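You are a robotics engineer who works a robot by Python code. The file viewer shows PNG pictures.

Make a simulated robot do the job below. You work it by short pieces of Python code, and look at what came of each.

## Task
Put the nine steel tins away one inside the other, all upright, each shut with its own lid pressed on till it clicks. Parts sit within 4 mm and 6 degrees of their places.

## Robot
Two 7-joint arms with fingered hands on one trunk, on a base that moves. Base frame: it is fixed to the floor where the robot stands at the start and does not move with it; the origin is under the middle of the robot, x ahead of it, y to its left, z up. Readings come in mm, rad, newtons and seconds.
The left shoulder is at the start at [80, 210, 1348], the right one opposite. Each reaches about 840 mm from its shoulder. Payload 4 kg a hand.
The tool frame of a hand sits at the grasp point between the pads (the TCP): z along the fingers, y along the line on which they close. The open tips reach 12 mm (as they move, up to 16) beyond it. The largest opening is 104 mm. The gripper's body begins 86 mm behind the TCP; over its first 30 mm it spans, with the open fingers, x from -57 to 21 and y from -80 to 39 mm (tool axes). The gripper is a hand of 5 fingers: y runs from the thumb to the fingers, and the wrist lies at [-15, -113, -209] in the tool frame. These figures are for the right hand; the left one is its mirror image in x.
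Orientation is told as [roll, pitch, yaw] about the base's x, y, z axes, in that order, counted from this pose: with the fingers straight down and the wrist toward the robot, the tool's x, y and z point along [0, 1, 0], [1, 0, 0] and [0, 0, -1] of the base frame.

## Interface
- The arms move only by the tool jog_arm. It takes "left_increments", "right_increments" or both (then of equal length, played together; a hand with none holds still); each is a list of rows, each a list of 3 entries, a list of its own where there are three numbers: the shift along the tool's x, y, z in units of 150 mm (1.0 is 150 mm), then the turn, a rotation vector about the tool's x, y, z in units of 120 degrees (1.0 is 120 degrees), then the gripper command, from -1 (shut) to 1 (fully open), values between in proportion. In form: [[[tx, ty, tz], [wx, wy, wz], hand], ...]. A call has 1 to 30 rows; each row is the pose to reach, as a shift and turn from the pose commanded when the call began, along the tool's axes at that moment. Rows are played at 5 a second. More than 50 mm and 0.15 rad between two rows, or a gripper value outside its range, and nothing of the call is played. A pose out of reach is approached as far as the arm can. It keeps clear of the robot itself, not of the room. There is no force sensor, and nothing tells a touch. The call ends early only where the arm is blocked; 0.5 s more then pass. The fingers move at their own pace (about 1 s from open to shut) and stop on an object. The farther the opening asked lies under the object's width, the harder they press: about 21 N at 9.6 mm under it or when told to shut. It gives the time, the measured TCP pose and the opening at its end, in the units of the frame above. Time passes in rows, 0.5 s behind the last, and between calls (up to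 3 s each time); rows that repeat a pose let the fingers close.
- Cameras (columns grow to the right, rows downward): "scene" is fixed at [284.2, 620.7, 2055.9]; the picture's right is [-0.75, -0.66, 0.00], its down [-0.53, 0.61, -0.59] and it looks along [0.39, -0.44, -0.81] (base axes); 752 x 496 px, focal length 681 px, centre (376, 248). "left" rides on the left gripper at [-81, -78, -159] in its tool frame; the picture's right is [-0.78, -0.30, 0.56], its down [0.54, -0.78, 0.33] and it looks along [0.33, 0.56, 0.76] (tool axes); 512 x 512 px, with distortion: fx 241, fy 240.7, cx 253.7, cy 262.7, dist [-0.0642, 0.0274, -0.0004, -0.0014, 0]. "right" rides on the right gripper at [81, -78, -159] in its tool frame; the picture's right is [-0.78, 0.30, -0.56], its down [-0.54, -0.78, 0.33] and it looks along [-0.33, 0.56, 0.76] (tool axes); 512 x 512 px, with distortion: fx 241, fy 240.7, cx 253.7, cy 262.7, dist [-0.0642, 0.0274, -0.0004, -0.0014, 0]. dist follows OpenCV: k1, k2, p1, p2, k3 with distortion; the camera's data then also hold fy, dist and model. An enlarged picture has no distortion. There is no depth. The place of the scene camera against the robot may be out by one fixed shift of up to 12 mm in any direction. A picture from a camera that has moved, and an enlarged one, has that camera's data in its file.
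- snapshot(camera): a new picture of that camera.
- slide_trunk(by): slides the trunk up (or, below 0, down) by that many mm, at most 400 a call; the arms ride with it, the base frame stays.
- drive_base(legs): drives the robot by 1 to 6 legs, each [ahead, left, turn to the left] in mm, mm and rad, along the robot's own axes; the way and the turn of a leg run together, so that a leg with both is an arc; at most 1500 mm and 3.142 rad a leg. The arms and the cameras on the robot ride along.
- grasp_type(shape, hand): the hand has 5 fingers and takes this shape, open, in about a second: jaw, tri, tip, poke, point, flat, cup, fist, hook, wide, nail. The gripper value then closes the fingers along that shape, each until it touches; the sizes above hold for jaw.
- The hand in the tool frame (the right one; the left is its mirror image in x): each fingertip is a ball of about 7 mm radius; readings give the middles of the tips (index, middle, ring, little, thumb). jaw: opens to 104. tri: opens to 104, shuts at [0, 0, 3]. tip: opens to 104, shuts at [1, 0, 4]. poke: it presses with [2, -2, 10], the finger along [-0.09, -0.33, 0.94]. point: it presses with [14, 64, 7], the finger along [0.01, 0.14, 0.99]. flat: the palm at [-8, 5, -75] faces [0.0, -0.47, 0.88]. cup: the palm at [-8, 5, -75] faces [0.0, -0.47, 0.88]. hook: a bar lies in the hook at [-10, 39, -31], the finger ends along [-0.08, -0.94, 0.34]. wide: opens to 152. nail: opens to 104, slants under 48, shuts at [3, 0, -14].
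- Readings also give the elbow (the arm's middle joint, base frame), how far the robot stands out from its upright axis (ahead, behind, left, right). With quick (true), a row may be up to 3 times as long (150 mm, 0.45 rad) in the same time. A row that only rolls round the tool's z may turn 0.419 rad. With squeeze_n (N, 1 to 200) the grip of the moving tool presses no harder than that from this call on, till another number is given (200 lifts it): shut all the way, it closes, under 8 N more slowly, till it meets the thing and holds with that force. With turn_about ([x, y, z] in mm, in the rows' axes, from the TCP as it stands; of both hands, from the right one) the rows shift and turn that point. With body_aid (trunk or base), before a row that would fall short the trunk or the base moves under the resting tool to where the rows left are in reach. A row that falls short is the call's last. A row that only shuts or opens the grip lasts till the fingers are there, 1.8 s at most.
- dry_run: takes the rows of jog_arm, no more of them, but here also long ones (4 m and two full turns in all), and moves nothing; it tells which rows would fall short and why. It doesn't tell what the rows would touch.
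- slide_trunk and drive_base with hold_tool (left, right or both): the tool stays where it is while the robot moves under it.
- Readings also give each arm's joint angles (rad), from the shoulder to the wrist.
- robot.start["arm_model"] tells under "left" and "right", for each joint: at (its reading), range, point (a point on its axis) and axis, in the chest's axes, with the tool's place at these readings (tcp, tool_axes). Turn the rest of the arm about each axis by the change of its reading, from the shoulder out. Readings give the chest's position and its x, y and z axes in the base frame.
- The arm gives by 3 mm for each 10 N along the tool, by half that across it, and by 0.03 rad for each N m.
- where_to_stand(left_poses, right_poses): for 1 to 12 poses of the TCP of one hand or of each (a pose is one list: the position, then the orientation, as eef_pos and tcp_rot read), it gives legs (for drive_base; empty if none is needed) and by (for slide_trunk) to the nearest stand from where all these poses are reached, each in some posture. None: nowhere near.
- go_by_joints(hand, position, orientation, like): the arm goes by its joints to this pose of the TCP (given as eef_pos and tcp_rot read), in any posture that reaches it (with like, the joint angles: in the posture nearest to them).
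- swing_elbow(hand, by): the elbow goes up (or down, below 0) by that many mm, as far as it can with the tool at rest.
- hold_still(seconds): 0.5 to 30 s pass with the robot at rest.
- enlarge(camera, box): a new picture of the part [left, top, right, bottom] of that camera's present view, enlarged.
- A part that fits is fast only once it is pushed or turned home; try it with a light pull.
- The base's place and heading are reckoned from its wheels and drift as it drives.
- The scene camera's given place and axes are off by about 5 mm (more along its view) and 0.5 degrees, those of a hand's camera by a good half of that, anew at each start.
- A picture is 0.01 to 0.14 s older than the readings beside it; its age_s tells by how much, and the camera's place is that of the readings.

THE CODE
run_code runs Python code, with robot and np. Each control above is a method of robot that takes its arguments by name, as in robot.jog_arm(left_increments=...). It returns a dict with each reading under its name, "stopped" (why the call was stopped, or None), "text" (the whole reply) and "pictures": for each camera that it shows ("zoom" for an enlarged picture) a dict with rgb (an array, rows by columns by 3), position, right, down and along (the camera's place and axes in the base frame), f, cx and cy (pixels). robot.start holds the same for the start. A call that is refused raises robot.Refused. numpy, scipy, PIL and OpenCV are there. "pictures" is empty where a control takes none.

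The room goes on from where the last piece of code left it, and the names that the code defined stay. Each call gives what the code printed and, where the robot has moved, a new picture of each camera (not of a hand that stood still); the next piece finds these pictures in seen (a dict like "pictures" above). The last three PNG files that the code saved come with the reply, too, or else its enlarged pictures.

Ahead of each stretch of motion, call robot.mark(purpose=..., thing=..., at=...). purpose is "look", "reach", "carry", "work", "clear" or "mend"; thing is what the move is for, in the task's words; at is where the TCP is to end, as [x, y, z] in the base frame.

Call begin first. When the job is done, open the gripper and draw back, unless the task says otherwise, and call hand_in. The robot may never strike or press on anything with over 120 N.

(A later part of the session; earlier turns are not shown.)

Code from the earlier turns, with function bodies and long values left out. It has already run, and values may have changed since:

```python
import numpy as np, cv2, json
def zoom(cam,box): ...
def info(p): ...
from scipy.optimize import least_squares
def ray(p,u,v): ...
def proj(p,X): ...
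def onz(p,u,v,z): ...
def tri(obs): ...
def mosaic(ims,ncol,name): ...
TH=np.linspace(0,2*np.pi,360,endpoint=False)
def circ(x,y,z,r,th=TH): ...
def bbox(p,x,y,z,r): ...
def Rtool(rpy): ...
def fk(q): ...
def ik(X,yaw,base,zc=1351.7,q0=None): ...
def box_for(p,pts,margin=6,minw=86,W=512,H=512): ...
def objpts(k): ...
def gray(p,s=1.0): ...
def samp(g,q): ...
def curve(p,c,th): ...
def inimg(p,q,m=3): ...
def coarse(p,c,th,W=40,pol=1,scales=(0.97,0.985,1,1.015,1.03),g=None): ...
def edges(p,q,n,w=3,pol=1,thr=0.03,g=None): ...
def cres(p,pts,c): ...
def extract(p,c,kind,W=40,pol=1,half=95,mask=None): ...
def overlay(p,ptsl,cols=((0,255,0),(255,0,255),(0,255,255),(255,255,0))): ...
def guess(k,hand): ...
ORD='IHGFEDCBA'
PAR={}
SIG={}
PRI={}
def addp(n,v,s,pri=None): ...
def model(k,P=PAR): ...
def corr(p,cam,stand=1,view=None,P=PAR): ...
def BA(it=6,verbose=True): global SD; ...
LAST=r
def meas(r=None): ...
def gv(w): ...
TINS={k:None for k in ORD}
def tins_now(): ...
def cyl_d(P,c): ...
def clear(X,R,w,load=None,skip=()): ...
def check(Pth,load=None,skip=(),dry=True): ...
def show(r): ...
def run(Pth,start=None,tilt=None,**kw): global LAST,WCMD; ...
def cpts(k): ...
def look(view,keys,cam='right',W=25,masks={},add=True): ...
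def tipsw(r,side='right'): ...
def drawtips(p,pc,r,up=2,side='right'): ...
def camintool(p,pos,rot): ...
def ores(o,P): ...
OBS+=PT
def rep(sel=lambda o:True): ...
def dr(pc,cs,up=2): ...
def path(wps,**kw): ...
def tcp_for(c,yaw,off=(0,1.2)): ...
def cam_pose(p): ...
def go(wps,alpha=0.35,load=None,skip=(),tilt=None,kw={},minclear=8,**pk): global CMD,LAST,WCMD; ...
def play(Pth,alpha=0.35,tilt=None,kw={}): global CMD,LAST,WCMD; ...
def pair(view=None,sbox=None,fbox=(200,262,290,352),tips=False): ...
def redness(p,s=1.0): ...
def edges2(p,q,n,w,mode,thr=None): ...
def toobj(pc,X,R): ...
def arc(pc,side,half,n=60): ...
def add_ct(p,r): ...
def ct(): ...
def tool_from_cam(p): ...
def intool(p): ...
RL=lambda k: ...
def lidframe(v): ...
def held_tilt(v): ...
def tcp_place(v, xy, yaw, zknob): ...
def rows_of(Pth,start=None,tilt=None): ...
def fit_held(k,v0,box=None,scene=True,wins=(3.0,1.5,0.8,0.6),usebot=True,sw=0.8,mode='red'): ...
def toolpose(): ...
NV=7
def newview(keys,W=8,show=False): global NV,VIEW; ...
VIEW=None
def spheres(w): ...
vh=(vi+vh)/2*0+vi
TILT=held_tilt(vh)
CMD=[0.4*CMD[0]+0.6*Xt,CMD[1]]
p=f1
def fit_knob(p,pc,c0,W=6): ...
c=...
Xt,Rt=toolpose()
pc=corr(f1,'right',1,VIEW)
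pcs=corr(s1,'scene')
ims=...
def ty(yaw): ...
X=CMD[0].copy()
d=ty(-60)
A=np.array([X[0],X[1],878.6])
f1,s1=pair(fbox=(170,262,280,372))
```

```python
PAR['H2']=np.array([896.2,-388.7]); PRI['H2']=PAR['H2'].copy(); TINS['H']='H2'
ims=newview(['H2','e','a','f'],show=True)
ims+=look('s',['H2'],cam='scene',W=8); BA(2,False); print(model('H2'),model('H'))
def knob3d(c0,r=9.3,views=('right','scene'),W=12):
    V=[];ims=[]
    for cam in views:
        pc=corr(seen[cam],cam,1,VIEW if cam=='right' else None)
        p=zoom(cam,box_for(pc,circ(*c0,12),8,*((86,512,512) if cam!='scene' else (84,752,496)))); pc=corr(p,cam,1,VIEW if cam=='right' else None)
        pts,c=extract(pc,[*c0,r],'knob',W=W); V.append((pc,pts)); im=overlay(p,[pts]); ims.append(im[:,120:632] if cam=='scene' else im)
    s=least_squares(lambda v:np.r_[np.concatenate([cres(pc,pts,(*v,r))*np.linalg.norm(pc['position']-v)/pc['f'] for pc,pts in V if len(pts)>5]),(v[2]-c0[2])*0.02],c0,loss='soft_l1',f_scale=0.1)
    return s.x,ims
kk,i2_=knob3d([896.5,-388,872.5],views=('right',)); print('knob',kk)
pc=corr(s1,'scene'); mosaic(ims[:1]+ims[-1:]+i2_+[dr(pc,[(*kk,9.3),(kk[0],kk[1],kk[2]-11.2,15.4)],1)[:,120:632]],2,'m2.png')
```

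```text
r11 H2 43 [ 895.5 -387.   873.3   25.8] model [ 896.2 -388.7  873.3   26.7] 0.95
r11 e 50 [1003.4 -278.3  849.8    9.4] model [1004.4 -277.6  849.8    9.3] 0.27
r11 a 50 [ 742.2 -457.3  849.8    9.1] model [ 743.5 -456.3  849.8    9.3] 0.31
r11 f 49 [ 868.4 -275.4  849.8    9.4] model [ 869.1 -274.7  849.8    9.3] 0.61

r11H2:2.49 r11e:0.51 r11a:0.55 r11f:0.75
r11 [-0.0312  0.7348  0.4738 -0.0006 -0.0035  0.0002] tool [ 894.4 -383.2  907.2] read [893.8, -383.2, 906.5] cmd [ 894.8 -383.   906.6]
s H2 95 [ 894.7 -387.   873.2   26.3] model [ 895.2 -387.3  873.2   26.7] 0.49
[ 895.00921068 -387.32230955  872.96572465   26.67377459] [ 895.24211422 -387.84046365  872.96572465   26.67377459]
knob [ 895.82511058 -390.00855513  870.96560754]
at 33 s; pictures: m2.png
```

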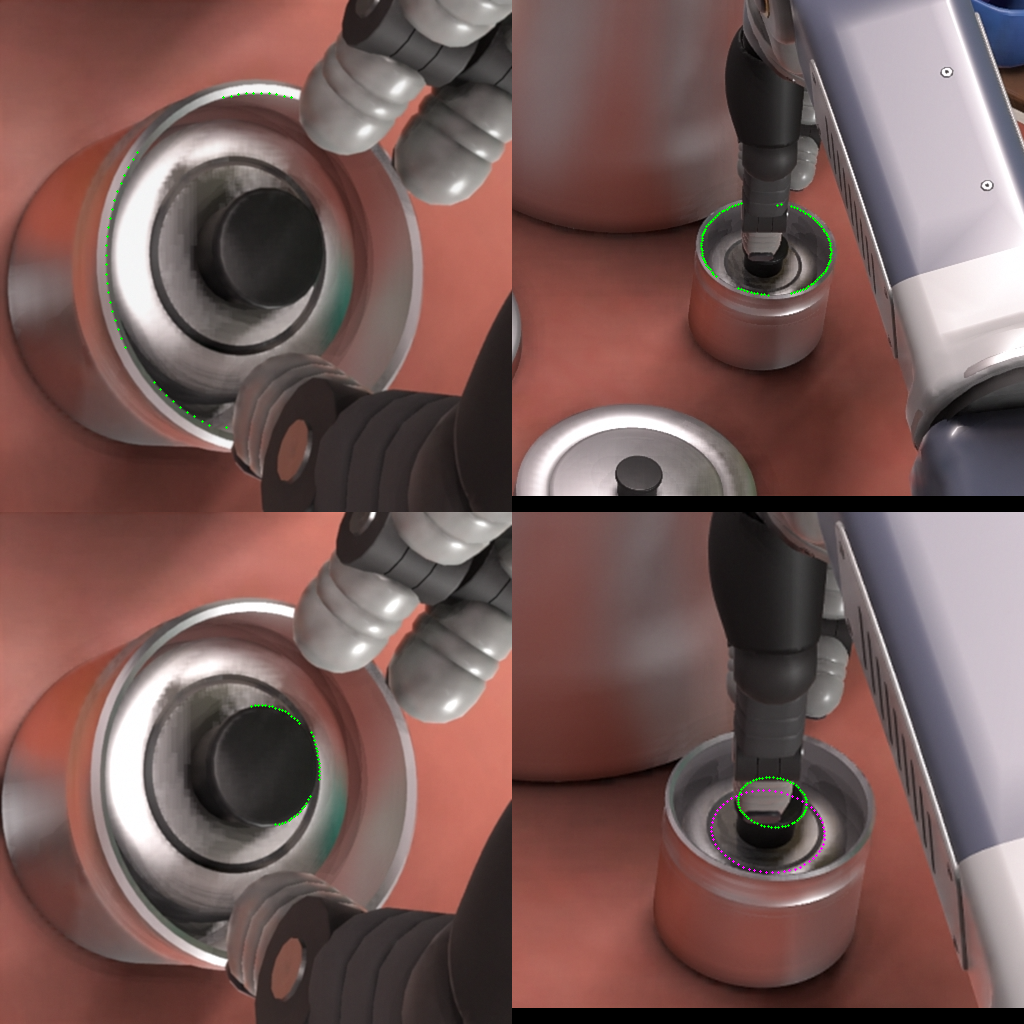

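```python
OBS[:]=[o for o in OBS if not (o['view']=='r11' and o['k']=='H2')]
VS=[.7,.7,.7,.002,.002,.002]
for n in PAR:
    if n[0] in 'rl' and n[1:].isdigit(): SIG[n]=np.array(VS)
BA(3); print(model('H2'),model('H'),model('h'))
print(np.array([PAR['r%d'%i] for i in range(1,12)]).round(4))
TILT=np.eye(3)
g=tcp_for(model('h'),25,(-0.3,0.4))
robot.mark(purpose='reach',thing='lid of the second tin',at=[float(g[0]),float(g[1]),854])
r=go([[850,-330,935,-45,26],[790,-130,945,-10,26],[g[0]-8,g[1]-55,895,20,26],[g[0],g[1],871,25,26]],minclear=5)
```

```text
geo [853.8837  19.5484  18.0504   8.4695 850.3654   9.3338] +- [0.9899 0.0731 0.0978 0.0234 0.9465 0.0212]
scene [ 5.9999 -1.9148  2.3979 -0.0075  0.0046 -0.0079] +- [1.2879 1.001  1.5745 0.0006 0.0008 0.0009]
right [-2.0669 -1.3031  1.6919 -0.0006 -0.0001 -0.0032] +- [0.4871 0.4587 0.8394 0.001  0.0008 0.0011]
left [ 3.2892  3.2601  1.8593 -0.0012 -0.0011  0.002 ] +- [1.0913 1.0665 1.0696 0.0022 0.002  0.0023]
st0 [-2.2633 -0.2304  0.0006] +- [0.9332 1.3562 0.002 ]
[ 894.55920212 -386.44533826  873.9670131    26.69557891] [ 895.09241213 -387.28491853  873.9670131    26.69557891] [812.06270309 163.03795568 850.36540166   9.33378109]
[[ 0.7381 -0.4143 -0.2731  0.0015  0.0023  0.0016]
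 [-0.0242 -0.5592 -1.0478 -0.0008 -0.0007 -0.0024]
 [ 0.5928  0.6233  1.171  -0.0021  0.0006 -0.0019]
 [-0.0323 -0.5149  0.7391  0.0014  0.0011  0.0001]
 [-0.4813  0.4349  0.4301 -0.0017 -0.0003 -0.0001]
 [ 0.9232 -0.8989 -0.2152 -0.0017 -0.0011  0.0001]
 [ 0.0344  0.9835 -1.0573  0.0003 -0.0007  0.0013]
 [-1.1784  0.2216  0.5485 -0.0001 -0.0027 -0.0001]
 [ 0.1463 -0.4668  1.068   0.0018 -0.0006  0.0004]
 [-0.9078  0.719  -0.7873  0.0028 -0.0009  0.0017]
 [ 0.3907  0.4717  0.0308  0.0007 -0.0009  0.0002]]
17 rows; least clearance (25, 'H', 0) at [ 887. -376.  912.  -58.   26.]
t 36.5 stop None pos [812.6, 164.2, 872.6] rot [-0.004, 0.0, 0.434] w 27.2 
 tips [[9.1, 19.8, 4.8], [-8.3, 20.5, 4.3], [0.8, -20.5, 3.2]] q [0.45, 0.051, -0.585, 1.573, -0.269, -1.03, 0.496] elbow [515.6, -122.4, 1046.2] chest [320.7, -7.0, 1351.2] base [319.1, -5.4, 0.722]
 err [1.  1.1 1.6] [-0.0036 -0.0017 -0.0023]
at 37 s; pictures: scene, right
```

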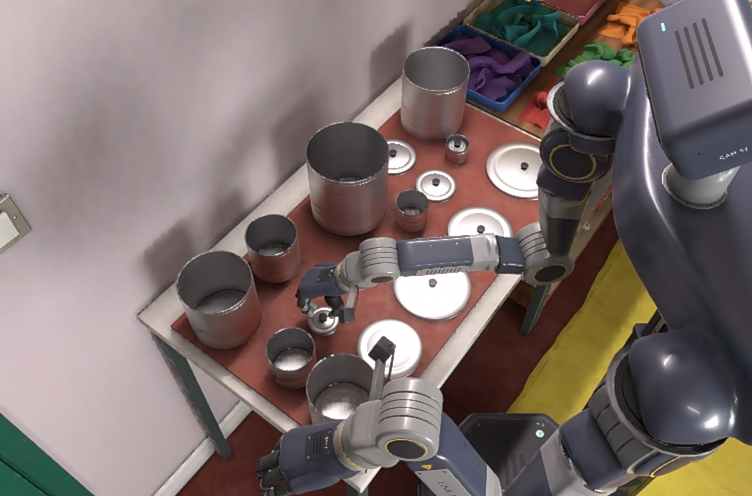

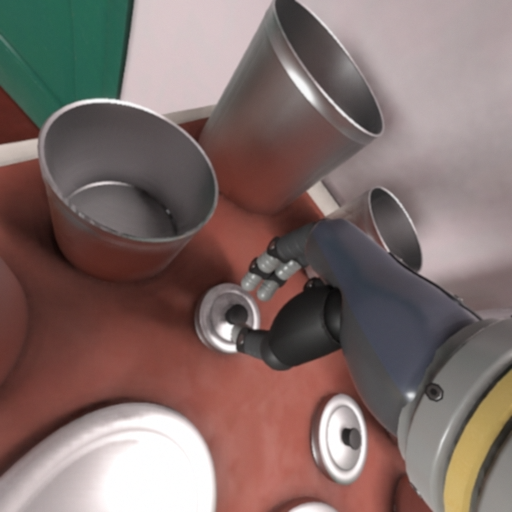

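```python
ims=newview(['h','F','g','d'],show=True)
Xt,Rt=toolpose(); print('knob in tool',Rt.T@(model('h')[:3]-Xt))
mosaic(ims,2,'m2.png')
```

```text
r12 h 48 [811.  164.5 850.4   9.2] model [812.1 163.  850.4   9.3] 0.46
r12 F 108 [780.3 276.3 912.2  43.1] model [782.4 276.1 912.2  43.4] 0.97
r12 g 32 [831.1 -10.7 850.4  12.2] model [833.8 -13.1 850.4   9.3] 0.76
r12 d 0 [669.7 120.7 850.4   9.3] model [669.7 120.7 850.4   9.3] nan

r12h:1.60 r12F:1.27 r12g:5.04
r12 [ 0.8833 -1.0954  0.6554  0.0043  0.0005 -0.005 ] tool [812.7 164.3 871.5] read [812.6, 164.2, 872.6] cmd [811.9 163.5 871.6]
knob in tool [-0.56116211 -0.97802894 21.76301958]
at 37 s; pictures: m2.png
```

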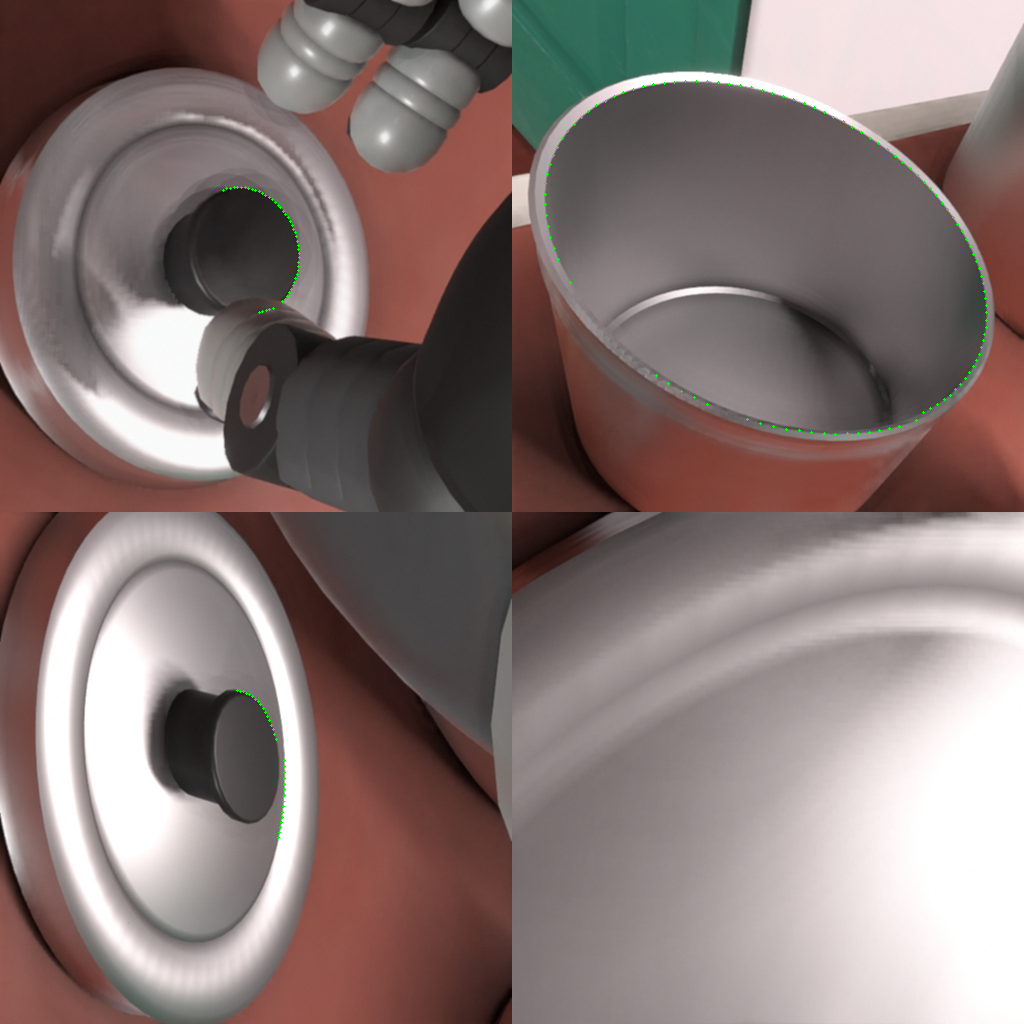

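```python
OBS[:]=[o for o in OBS if o['view']!='r12']; PAR['r12'][:]=0
def circle_of(o,P):
    c=model(o['k'],P)
    if o.get('kind')=='top': return np.array([c[0],c[1],c[2]-12.4,RL(o['k'])])
    if o.get('kind')=='out': return np.array([c[0],c[1],c[2]-0.3,c[3]+2.2])
    return c
def ores(o,P):
    pc=corr(o['p'],o['cam'],o['stand'],o['view'],P)
    if o['k']=='pt':
        d=np.linalg.norm(o['X']-pc['position']); return (proj(pc,o['X'])[0]-o['uv'])*d/pc['f']/o['s']
    pts=o['pts'][::max(1,len(o['pts'])//24)]
    w=(8 if o['k'][0].isupper() or o.get('kind') else 4)/len(pts)
    sig=np.hypot(0.4,(0.14 if o.get('kind') else 0.1)*o['p']['f']/np.linalg.norm(model(o['k'],PAR)[:3]-o['p']['position']))
    return cres(pc,pts,circle_of(o,P))*np.sqrt(w)/sig
def rep(sel=lambda o:True):
    out=[]
    for o in OBS:
        if o['k']!='pt' and len(o['pts'])>=12 and sel(o):
            pc=corr(o['p'],o['cam'],o['stand'],o['view']); c=circle_of(o,PAR)
            out.append(f"{o['view']}{o['k']}:{np.sqrt(np.mean(cres(pc,o['pts'],c)**2))*np.linalg.norm(c[:3]-pc['position'])/pc['f']:.2f}mm")
    print(' '.join(out))
def track(pc,c,mode,wins=(3.5,1.5,0.8,0.5),th=None):
    c=np.array(c,float); th=TH[::2] if th is None else th
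    s=pc['f']/np.linalg.norm(pc['position']-c[:3])
    for wm in wins:
        q,n=curve(pc,c,th); w=max(2.5,wm*s)
        pts=edges2(pc,q,n,w,'red',thr=6) if mode=='red' else edges(pc,q,n,w,1,thr=0.06)
        if len(pts)<15: return pts[:0],c,0
        # best shift by inlier count, then a robust fit
        e=cres(pc,pts,c)/s; J=np.c_[(cres(pc,pts,c+[.1,0,0,0])/s-e)/.1,(cres(pc,pts,c+[0,.1,0,0])/s-e)/.1]
        gx=np.linspace(-wm,wm,41); G=np.array(np.meshgrid(gx,gx)).reshape(2,-1).T
        d=G[np.exp(-((e[None]+G@J.T)/max(0.2,wm/10))**2).sum(1).argmax()]
        r_=least_squares(lambda v:cres(pc,pts,(v[0],v[1],c[2],c[3]))/s,c[:2]+d,loss='cauchy',f_scale=0.15); c[:2]=r_.x
    e=cres(pc,pts,c)/s; ok=np.abs(e)<max(0.35,1.2/s)
    return pts[ok],c,ok.sum()/len(th)
def look(view,keys,cam='right',W=None,add=True,minfrac=0.25,wins=(3.5,1.5,0.8,0.5)):
    pic=seen[cam]; ims=[]
    if cam!='scene' and view not in PAR: addp(view,[0]*6,VS)
    for k in keys:
        o=dict(cam=cam,stand=1,view=view,k=k,kind=None if k[0].isupper() else 'top'); c0=circle_of(o,PAR)
        p=zoom(cam,box_for(corr(pic,cam,1,view),circ(c0[0],c0[1],c0[2],c0[3]+3),8,*((86,512,512) if cam!='scene' else (84,752,496))))
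        pts,c,fr=track(corr(p,cam,1,view),c0,'rim' if k[0].isupper() else 'red',wins)
        print(' ',view,k,len(pts),'shift',(c-c0)[:2].round(1),'OK' if fr>=minfrac else 'dropped')
        if add and fr>=minfrac: OBS.append(dict(o,p=p,pts=pts))
        im=overlay(p,[pts]); ims.append(im[:,120:632] if cam=='scene' else im)
    return ims
def newview(keys,new=True,**kw):
    global VIEW,NV
    if new: add_ct(seen['right'],LAST); VIEW='r%d'%NV; NV+=1
    ims=look(VIEW,keys,**kw)
    BA(2,False); rep(lambda o:o['view']==VIEW); print(VIEW,PAR[VIEW].round(4),'tool',toolpose()[0].round(1),'read',LAST['right_eef_pos'],'cmd',CMD[0].round(1),'knob z',PAR['geo'][4].round(2))
    return ims
BA(2,False)
ims=newview(['h','F','g','d','C'],new=False)
Xt,Rt=toolpose(); print('knob in tool',Rt.T@(model('h')[:3]-Xt))
mosaic(ims,3,'m2.png')
```

```text
r12 h 108 shift [-0.8  1.4] OK
  r12 F 106 shift [-1.8  0.2] OK
  r12 g 138 shift [0.7 2.7] OK
  r12 d 74 shift [0.2 1. ] OK
  r12 C 67 shift [-4.1  1.7] OK
r12h:0.11mm r12F:0.22mm r12g:0.12mm r12d:0.49mm r12C:0.29mm
r12 [ 0.9795 -0.4367  1.1366 -0.0004  0.0012 -0.0074] tool [812.6 163.9 872.1] read [812.6, 164.2, 872.6] cmd [811.9 163.5 871.6] knob z 851.27
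knob in tool [-0.62390499 -1.52331265 20.85848875]
at 37 s; pictures: m2.png
```

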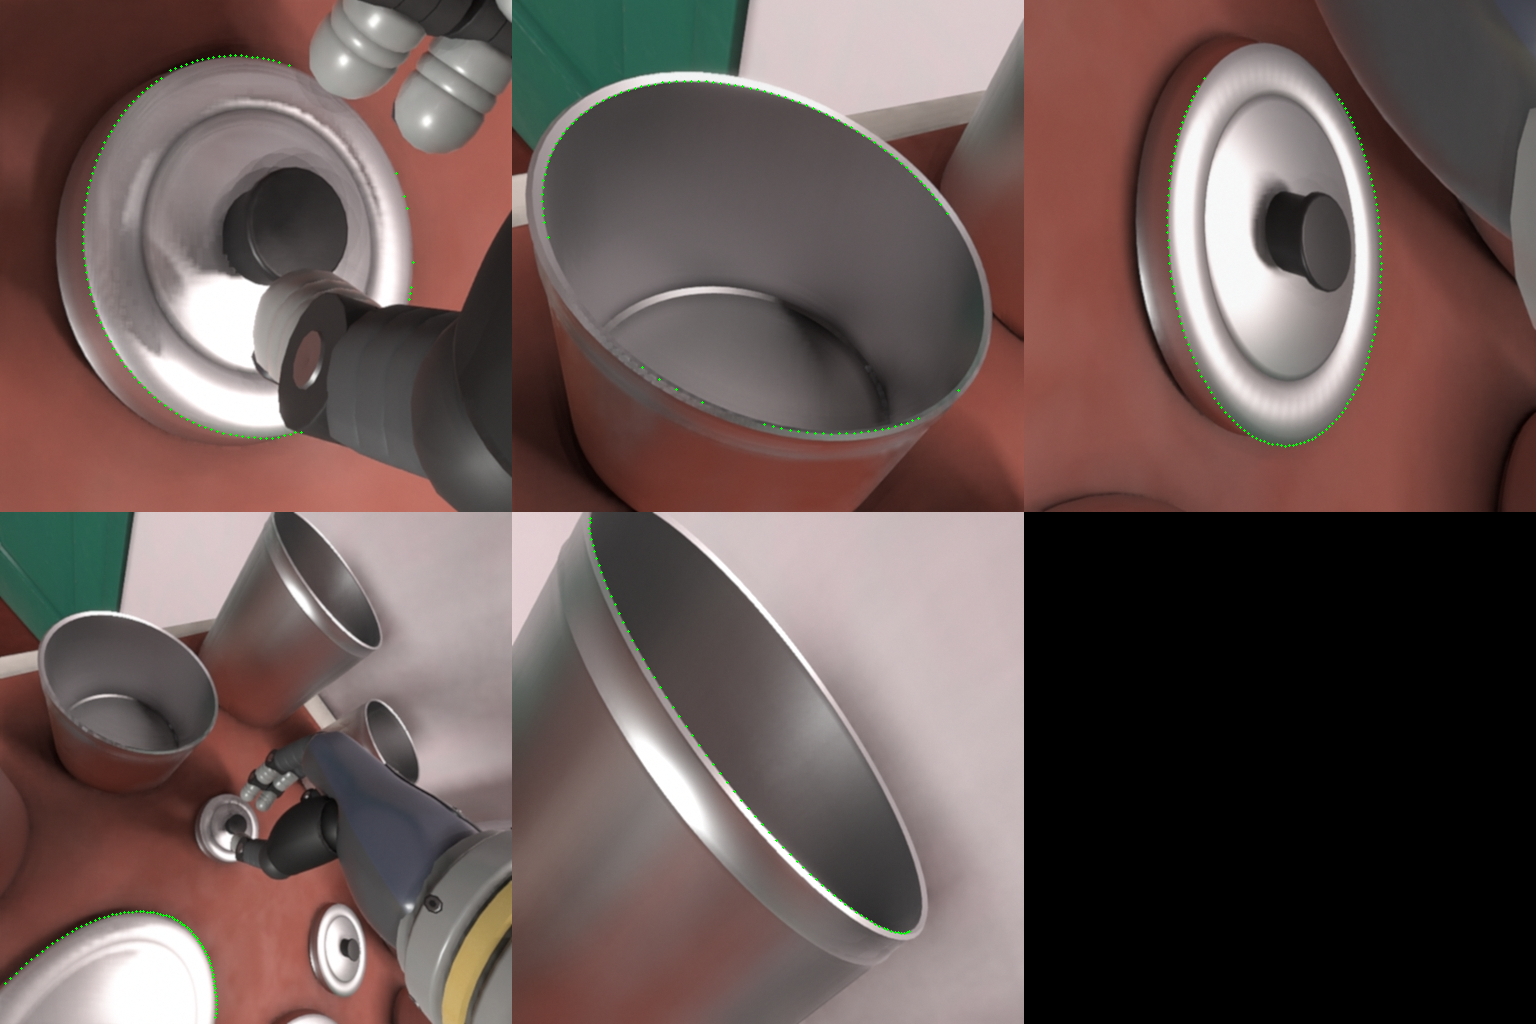

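```python
def blend(a=0.5):
    global CMD
    Xt,Rt=toolpose(); CMD=[(1-a)*CMD[0]+a*Xt,CMD[1]]
blend(0.4)
g=tcp_for(model('h'),25,(0,0.3))
r=go([[g[0],g[1],864,25,26],[g[0],g[1],854.5,25,26]],step=5,ease=(False,True),alpha=0.2)
f1,s1=pair(fbox=(190,252,300,362))
```

```text
5 rows; least clearance (47, 'D', 22) at [811. 163. 854.  25.  26.]
t 37.8 stop None pos [813.8, 162.7, 855.8] rot [-0.004, -0.002, 0.434] w 27.2 
 tips [[9.1, 19.8, 4.8], [-8.3, 20.5, 4.3], [0.8, -20.5, 3.2]] q [0.452, 0.04, -0.578, 1.524, -0.281, -0.97, 0.506] elbow [517.6, -124.5, 1051.4] chest [320.7, -7.0, 1351.2] base [319.0, -5.4, 0.722]
 err [2.6 0.1 1.3] [-0.0028 -0.0035 -0.0023]
at 38 s; pictures: scene, right, m1.png
```

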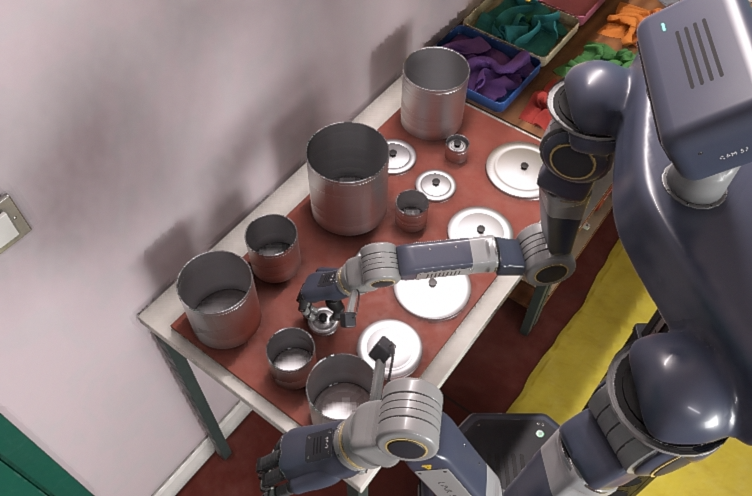

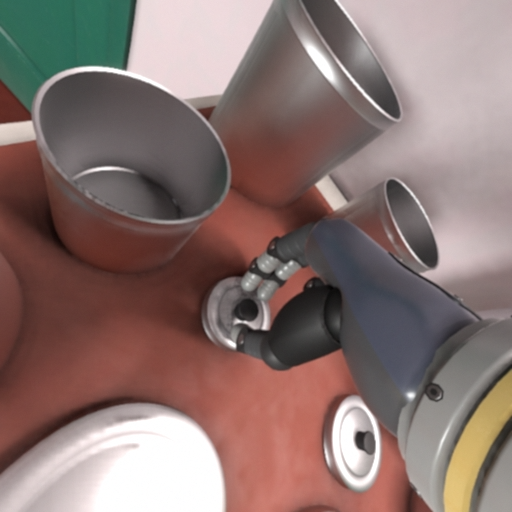

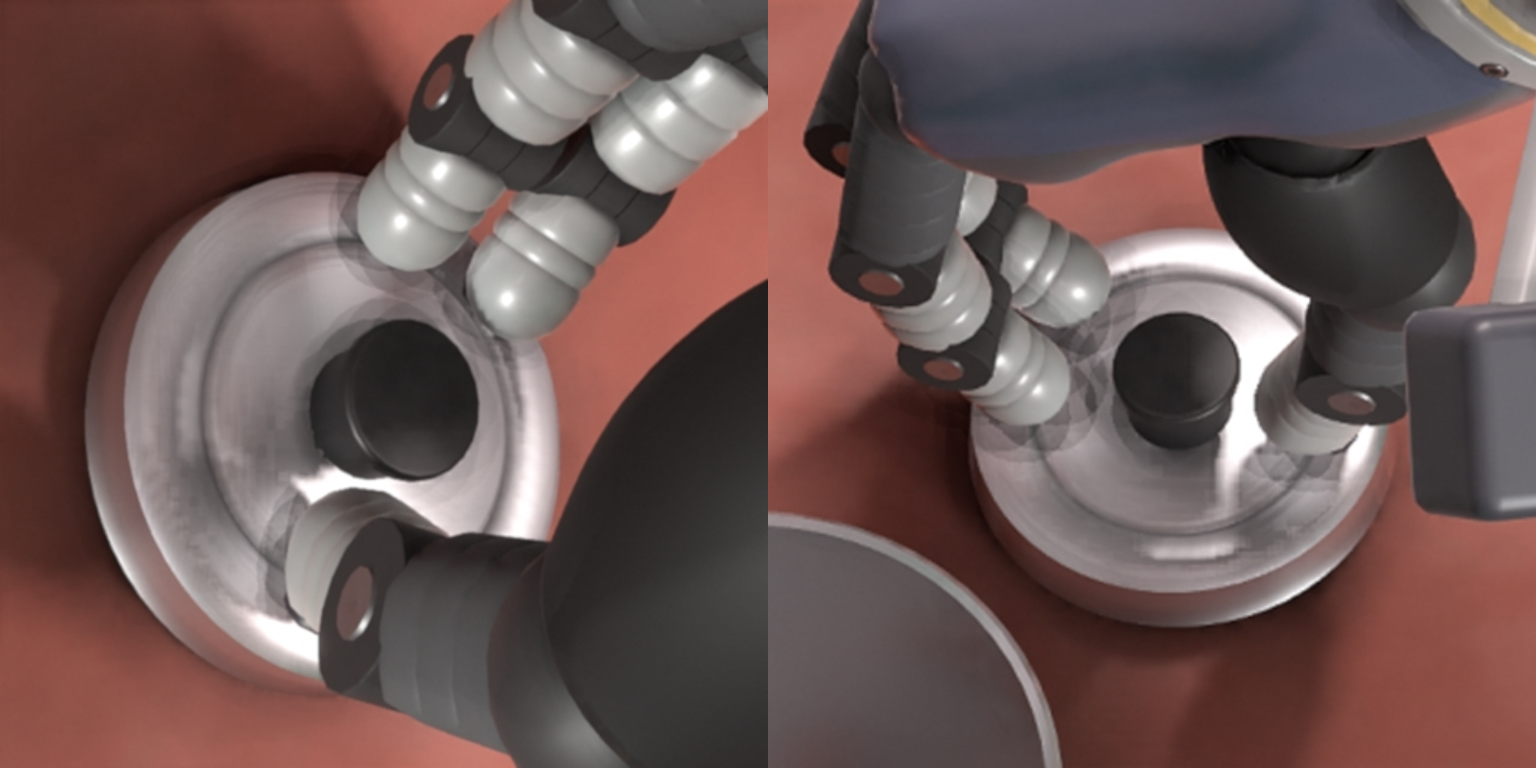

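```python
ims=newview(['h','F','g'])
Xt,Rt=toolpose(); print('knob in tool',Rt.T@(model('h')[:3]-Xt))
v_,i2_=fit_held('h',np.array([*(Rt.T@(model('h')[:3]-Xt)),0,0]))
```

```text
r13 h 107 shift [-0.7  0.4] OK
  r13 F 121 shift [-0.5 -0.2] OK
  r13 g 137 shift [-0.9  0.7] OK
r13h:0.15mm r13F:0.16mm r13g:0.14mm
r13 [ 0.4247 -0.3016  0.4219  0.0001 -0.      0.0011] tool [812.4 162.8 855.1] read [813.8, 162.7, 855.8] cmd [811.7 162.6 854.8] knob z 851.28
knob in tool [ 0.40880174 -0.9408474   3.85389568]
  inliers 114 of 116 rms 0.06
  inliers 102 of 108 rms 0.08
knob top in tool [ 0.36 -0.75  4.29] tilt deg [-0.02  0.36] scene shift [-0.2 -0.2 -0.5] | world skirt centre [811.55 162.82 829.34] axis deg [ 0.1 -0.2]
at 38 s; pictures: 202_zoom.png, 203_zoom.png, 204_zoom.png
```

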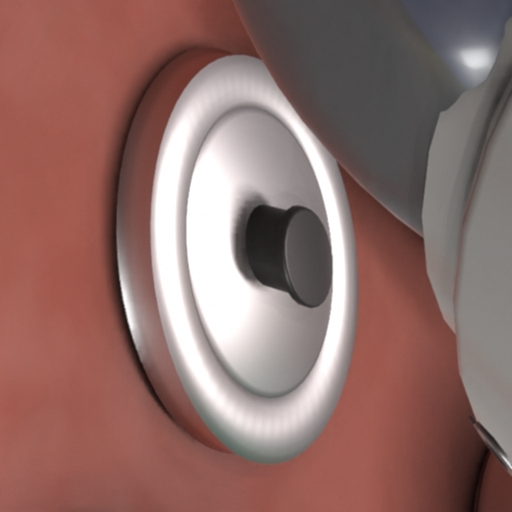

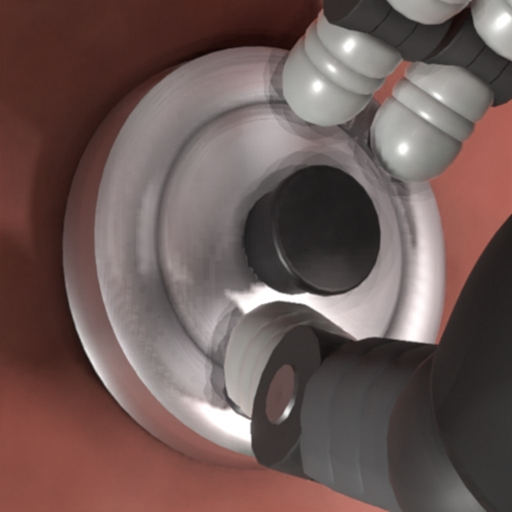

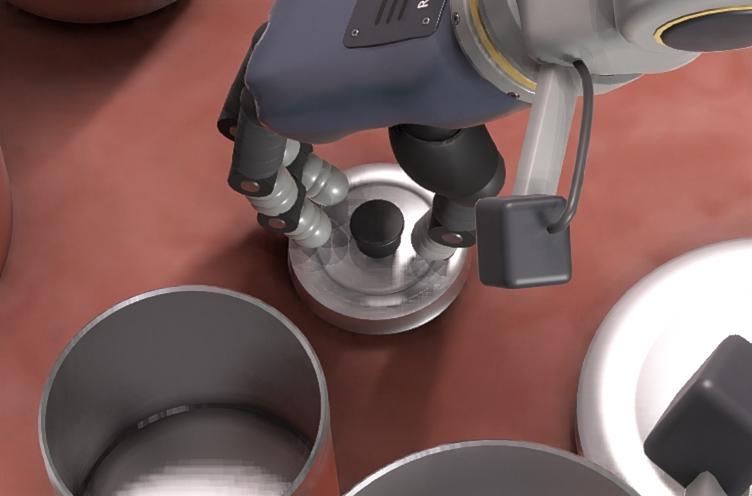

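```python
X=CMD[0].copy(); X[2]-=1.2; cH=model('H2')
r=play([[*X,25,26],[*X,25,26],[*X,25,0]],alpha=0,kw=dict(squeeze_n=10))
robot.mark(purpose='carry',thing='lid of the second tin',at=[float(cH[0]),float(cH[1]),895])
r=play([[X[0],X[1],858,25,0],[X[0],X[1]-1,867,25,0],[X[0]-1,X[1]-8,882,24,0],[X[0]-3,X[1]-22,895,22,0]],alpha=0.3)
```

```text
t 39.3 stop None pos [811.9, 161.9, 853.3] rot [-0.004, 0.0, 0.434] w 12.6 
 tips [[9.1, 13.0, 3.9], [-9.4, 12.0, 4.3], [-0.6, -15.6, 3.4]] q [0.452, 0.04, -0.578, 1.517, -0.281, -0.967, 0.508] elbow [517.6, -124.5, 1051.4] chest [320.7, -7.0, 1351.1] base [319.0, -5.4, 0.722]
 err [ 0.2 -0.7 -0.3] [-0.0036 -0.0017 -0.0023]
t 40.6 stop None pos [808.4, 139.3, 893.5] rot [0.002, 0.0, 0.383] w 12.0 
 tips [[9.1, 13.0, 3.9], [-9.4, 12.0, 4.3], [0.8, -14.1, 3.8]] q [0.475, -0.014, -0.543, 1.698, -0.279, -1.093, 0.459] elbow [494.3, -127.7, 1049.3] chest [320.6, -7.1, 1351.1] base [319.0, -5.4, 0.722]
 err [-0.3 -1.3 -1.5] [ 0.0019  0.0007 -0.001 ]
at 41 s; pictures: scene, right
```

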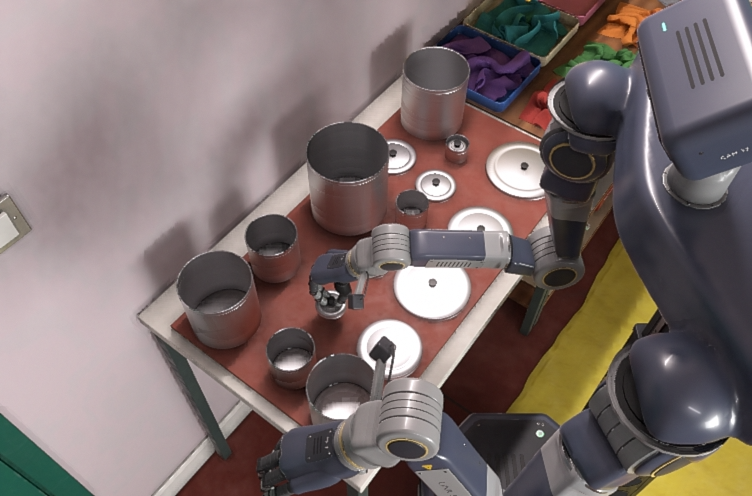

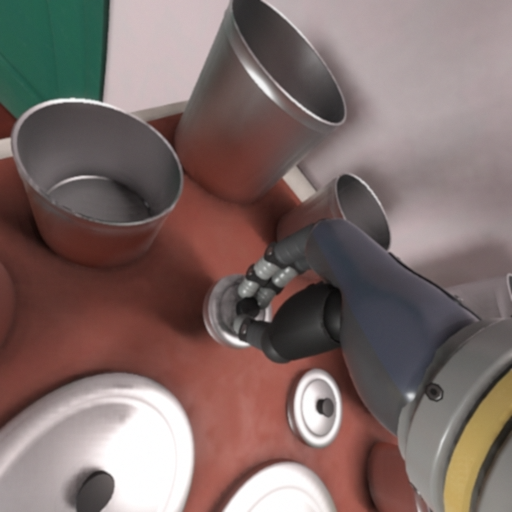

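```python
VIEW=None
vi,i2_=fit_held('h',np.array([0,-1,3.5,0,0]))
f1,s1=pair(fbox=(190,252,300,362))
```

```text
inliers 119 of 120 rms 0.06
  inliers 117 of 120 rms 0.11
knob top in tool [0.72 0.84 2.8 ] tilt deg [-2.17  0.78] scene shift [-0.4 -0.3  0.5] | world skirt centre [809.55 140.76 870.84] axis deg [-1.7 -1.7]
at 41 s; pictures: m1.png
```

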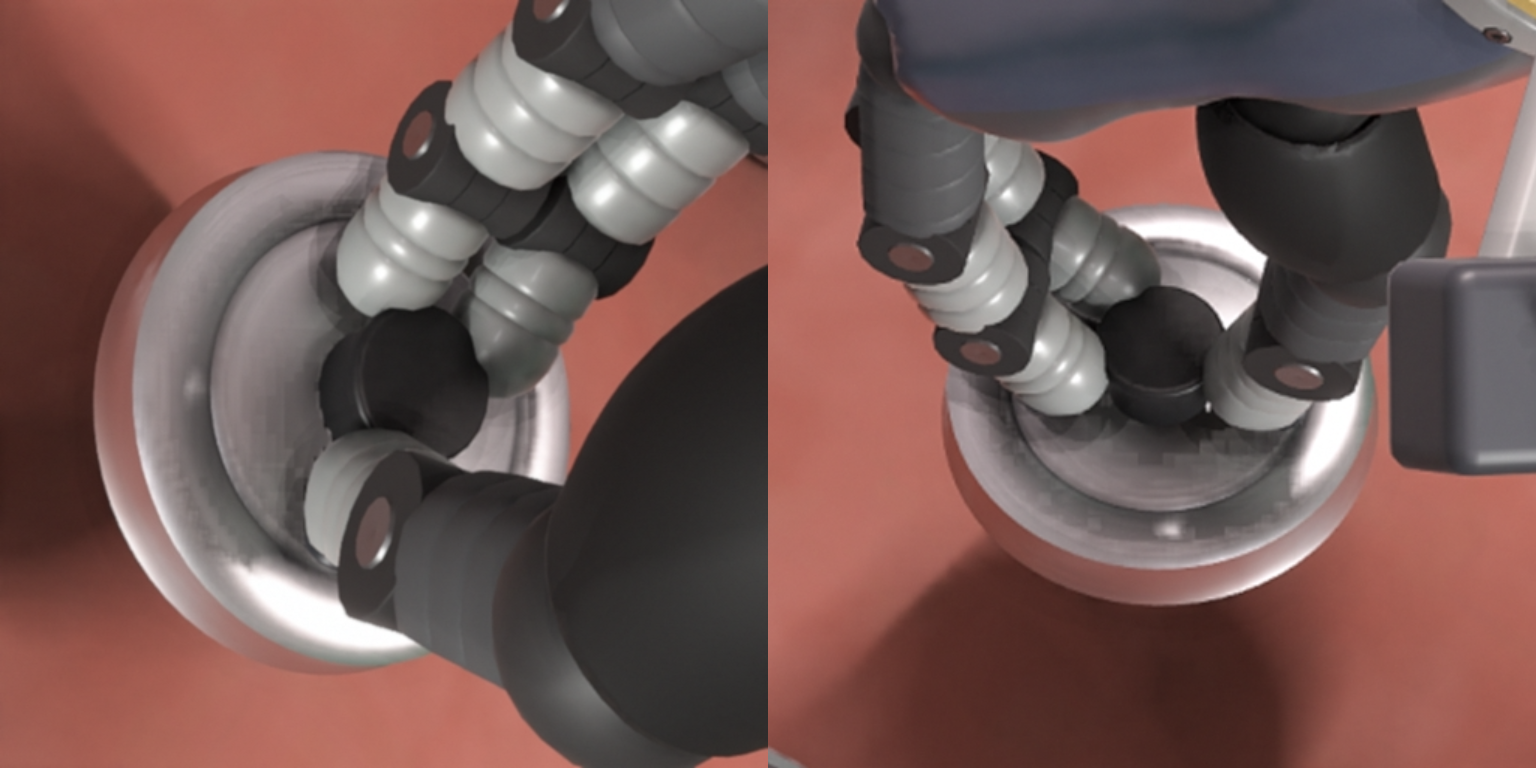

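```python
vh=vi.copy(); TILT=held_tilt(vh); cH=model('H2'); YW=-50
t=tcp_place(vh,cH,YW,cH[2]+21.5+9); print(t)
r=go([[785,0,935,5,0],[775,-170,948,-20,0],[t[0]-35,t[1]+50,t[2]+22,YW+6,0],[*t,YW,0]],load=(32,25),minclear=7)
```

```text
[ 893.14563699 -385.68639557  908.07245389]
16 rows; least clearance (8, 'H', 'load') at [ 893. -386.  908.  -50.    0.]
t 44.2 stop None pos [893.6, -387.3, 907.0] rot [-0.009, 0.04, -0.873] w 11.3 
 tips [[9.1, 13.0, 3.9], [-9.9, 11.0, 4.4], [1.9, -13.7, 3.5]] q [1.061, 0.298, 0.335, 1.44, -0.227, -1.126, 0.216] elbow [583.2, -132.2, 1057.1] chest [320.8, -8.6, 1350.3] base [319.1, -5.4, 0.722]
 err [ 0.5 -1.6 -1.1] [ 0.0046 -0.0021 -0.0003]
at 44 s; pictures: scene, right
```

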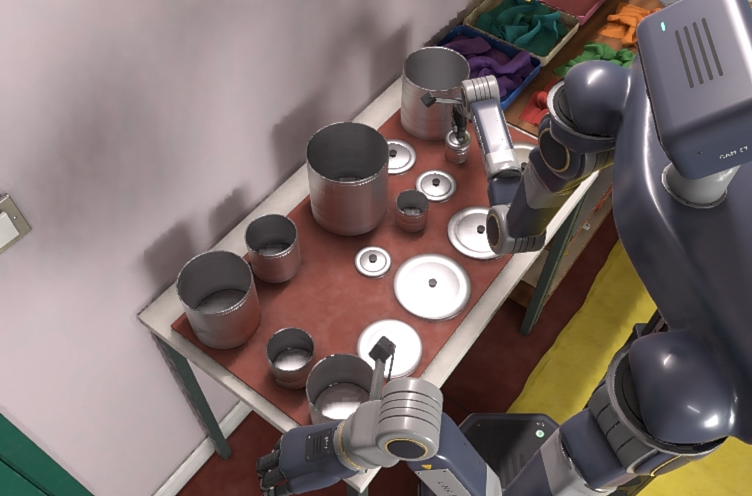

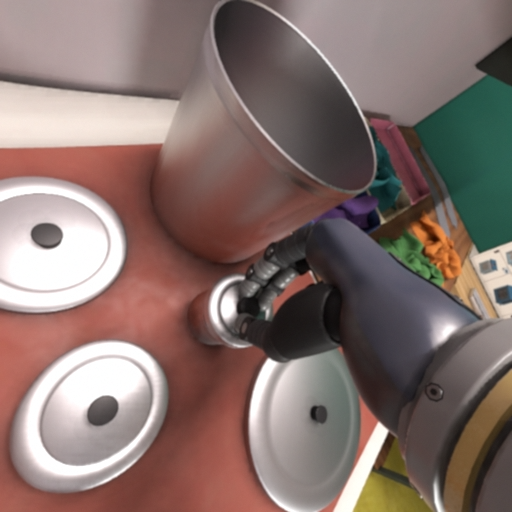

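```python
ims=newview(['e','f','a','B'])
vi,i2_=fit_held('h',vh); print(model('H2'))
f1,s1=pair(fbox=(180,252,300,372))
mosaic(ims+i2_,3,'m2.png')
```

```text
r14 e 75 shift [1.1 0.2] OK
  r14 f 149 shift [0.2 0.5] OK
  r14 a 106 shift [-0.9  0.6] OK
  r14 B 65 shift [ 0.3 -2.7] OK
r14e:0.25mm r14f:0.22mm r14a:0.27mm r14B:0.10mm
r14 [-0.0149 -0.3806 -1.0255 -0.      0.0013  0.002 ] tool [ 893.  -386.2  906.6] read [893.6, -387.3, 907.0] cmd [ 893.3 -386.3  907.7] knob z 850.67
  inliers 102 of 108 rms 0.06
  inliers 113 of 128 rms 0.12
knob top in tool [0.99 1.5  2.91] tilt deg [-3.6  -1.31] scene shift [0.1 0.4 0.1] | world skirt centre [ 894.38 -387.47  882.16] axis deg [0.5 2.1]
[ 894.39898766 -386.07703644  874.30126392   26.67113834]
at 44 s; pictures: m1.png, m2.png
```

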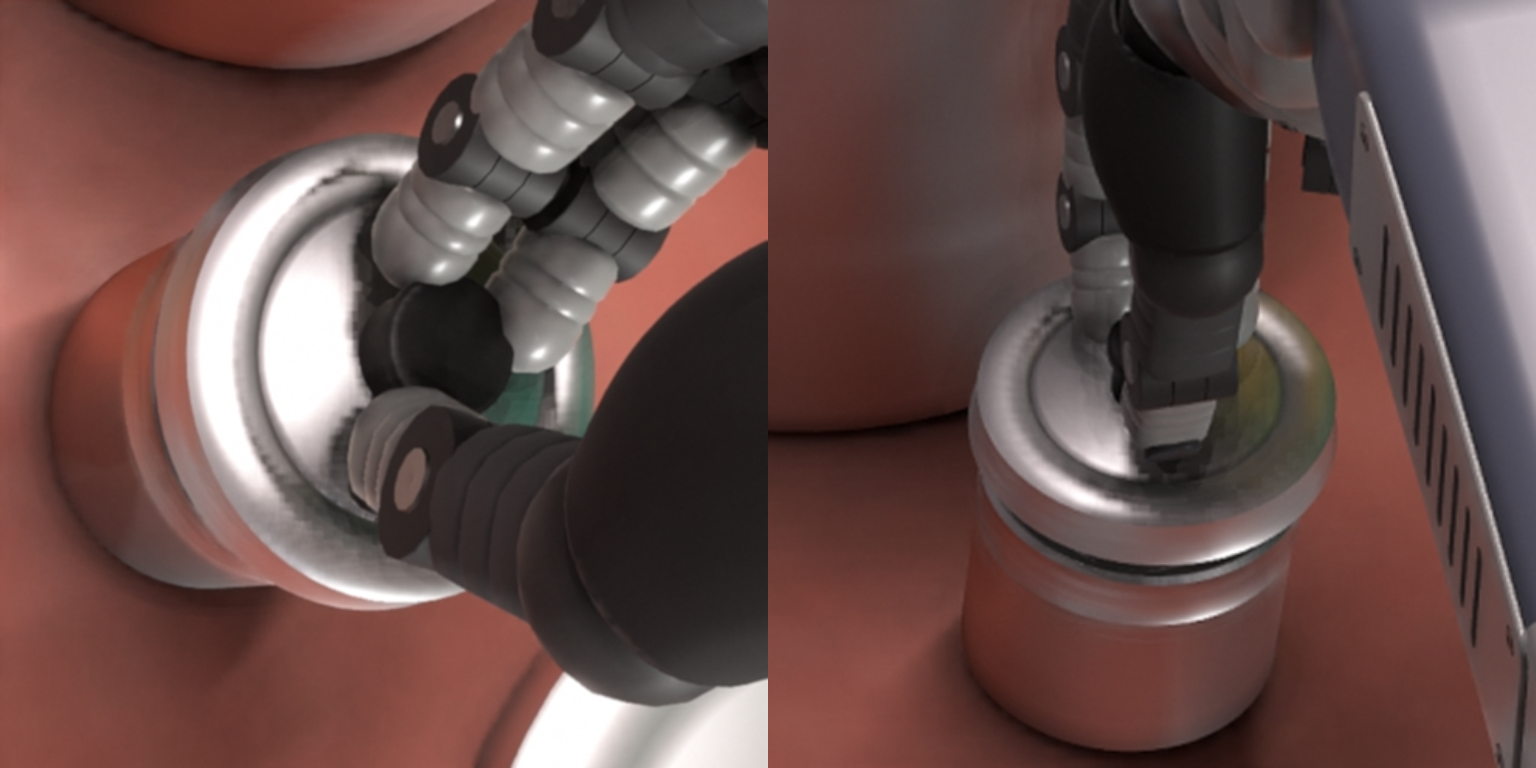

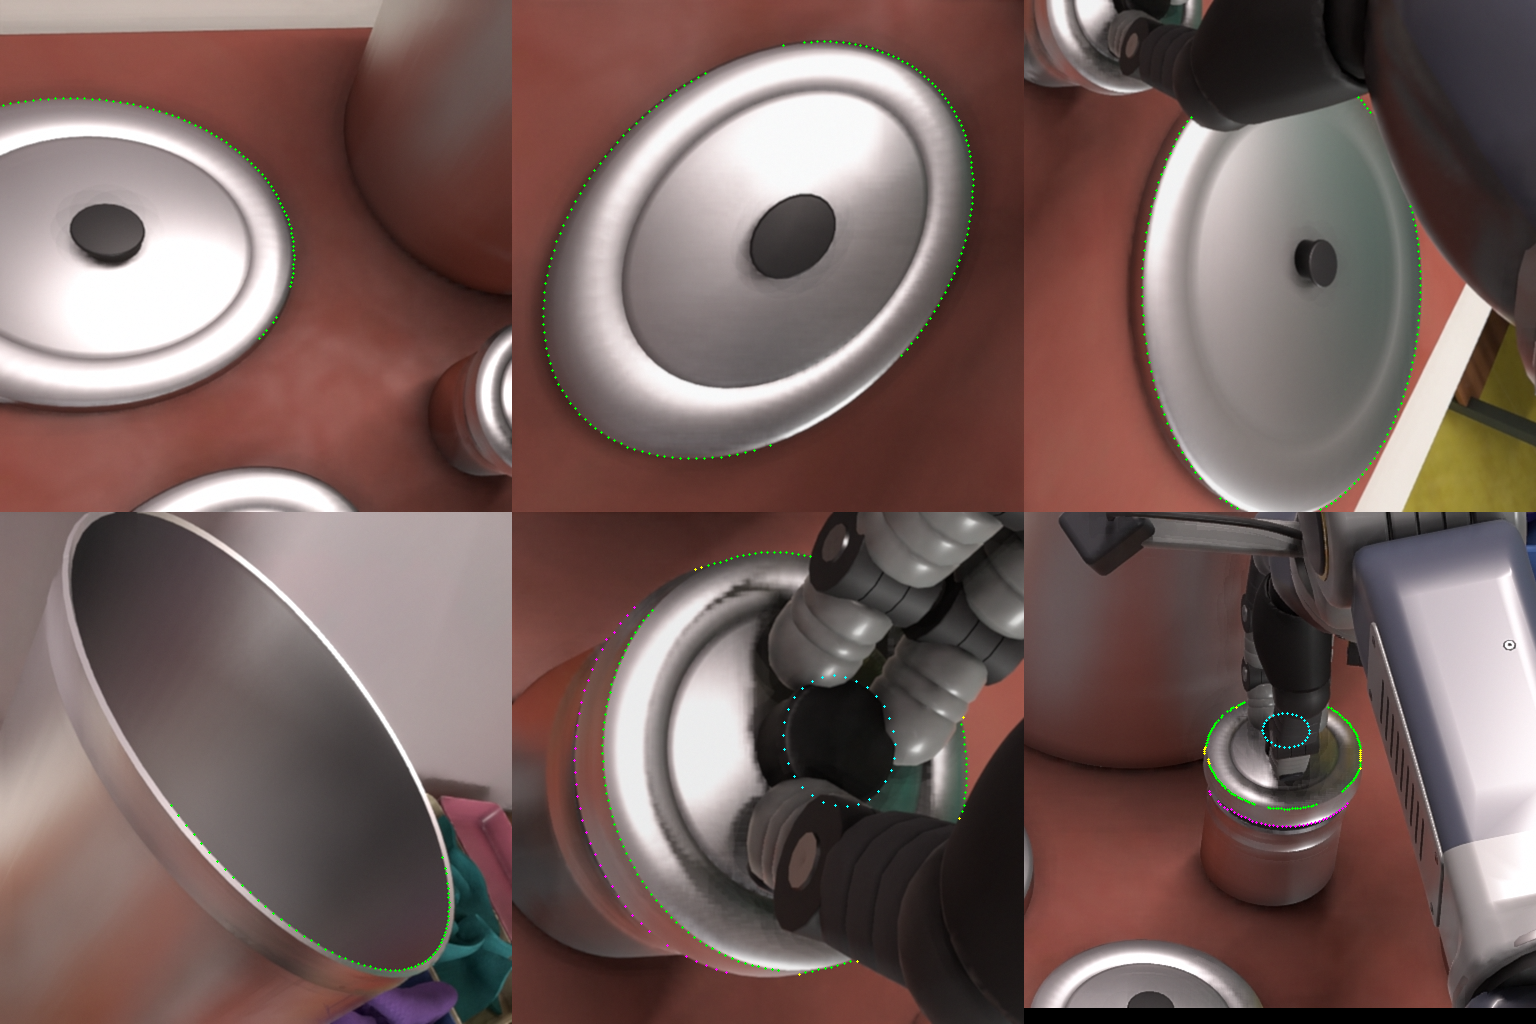

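```python
def slip_on(key,yaw,v,depth=4.0):
    global TILT,vh
    vh=v.copy(); TILT=held_tilt(vh); c=model(key); blend(0.6)
    t=tcp_place(vh,c,yaw,c[2]+21.5); h=CMD[0][2]-t[2]; print('target',t.round(1),'from',CMD[0].round(1))
    robot.mark(purpose='work',thing='lid of tin %d (from the smallest)'%(ORD.index(key[0])+1),at=[float(t[0]),float(t[1]),float(t[2]-7)])
    zs=[h*0.85,h*0.6+0.5,h*0.35+1,1.2,-1.2,-depth]
    Pth=[[*(CMD[0]*(1-a)+t*a)[:2],t[2]+z,yaw,0] for z,a in zip(zs,(0.5,0.9,1,1,1,1))]
    return play(Pth,alpha=0)
r=slip_on('H2',YW,vi)
```

```text
target [ 892.7 -385.7  898.8] from [ 893.1 -386.2  907.1]
t 45.7 stop None pos [892.2, -384.6, 894.5] rot [0.026, 0.069, -0.87] w 11.2 
 tips [[7.4, 12.8, 4.3], [-9.9, 11.0, 4.4], [0.4, -13.8, 3.6]] q [1.075, 0.3, 0.349, 1.403, -0.182, -1.11, 0.197] elbow [583.4, -131.7, 1056.5] chest [320.7, -8.5, 1350.3] base [319.0, -5.4, 0.722]
 err [-0.5  1.1 -0.3] [0.0067 0.0016 0.0017]
at 46 s; pictures: scene, right
```

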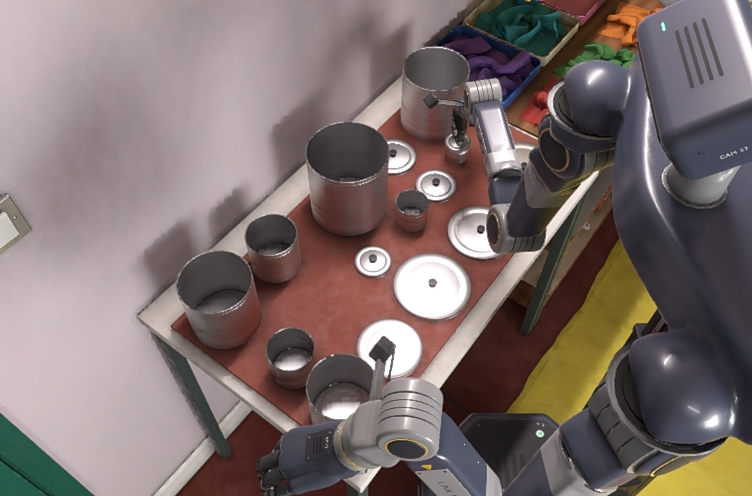

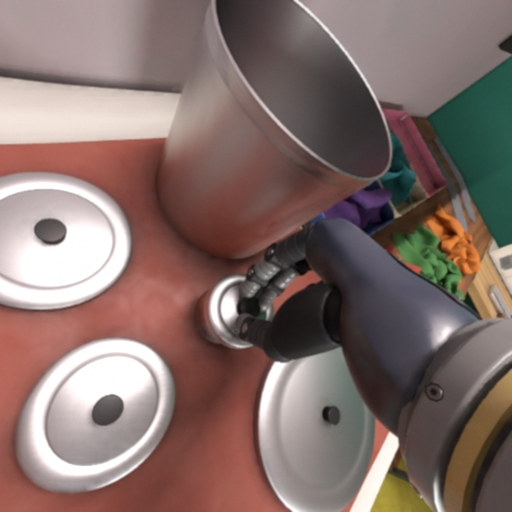

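```python
ims=newview(['e','f','a'])
vi,i2_=fit_held('h',vh); print(model('H2'))
f1,s1=pair(fbox=(180,252,300,372))
```

```text
r15 e 119 shift [-0.4 -0.2] OK
  r15 f 153 shift [-0.5 -0.2] OK
  r15 a 82 shift [-1.2 -0.1] OK
r15e:0.21mm r15f:0.15mm r15a:0.26mm
r15 [ 0.426  -0.0145 -0.2212  0.001   0.      0.0007] tool [ 892.4 -385.4  894.8] read [892.2, -384.6, 894.5] cmd [ 892.7 -385.7  894.8] knob z 850.74
  inliers 102 of 106 rms 0.07
  inliers 130 of 139 rms 0.12
knob top in tool [0.68 1.36 2.98] tilt deg [-4.17 -1.95] scene shift [ 0.2  0.5 -0.2] | world skirt centre [ 893.67 -386.03  870.29] axis deg [0.2 0.6]
[ 894.35878265 -386.01549035  874.36765891   26.66932589]
at 46 s; pictures: m1.png
```

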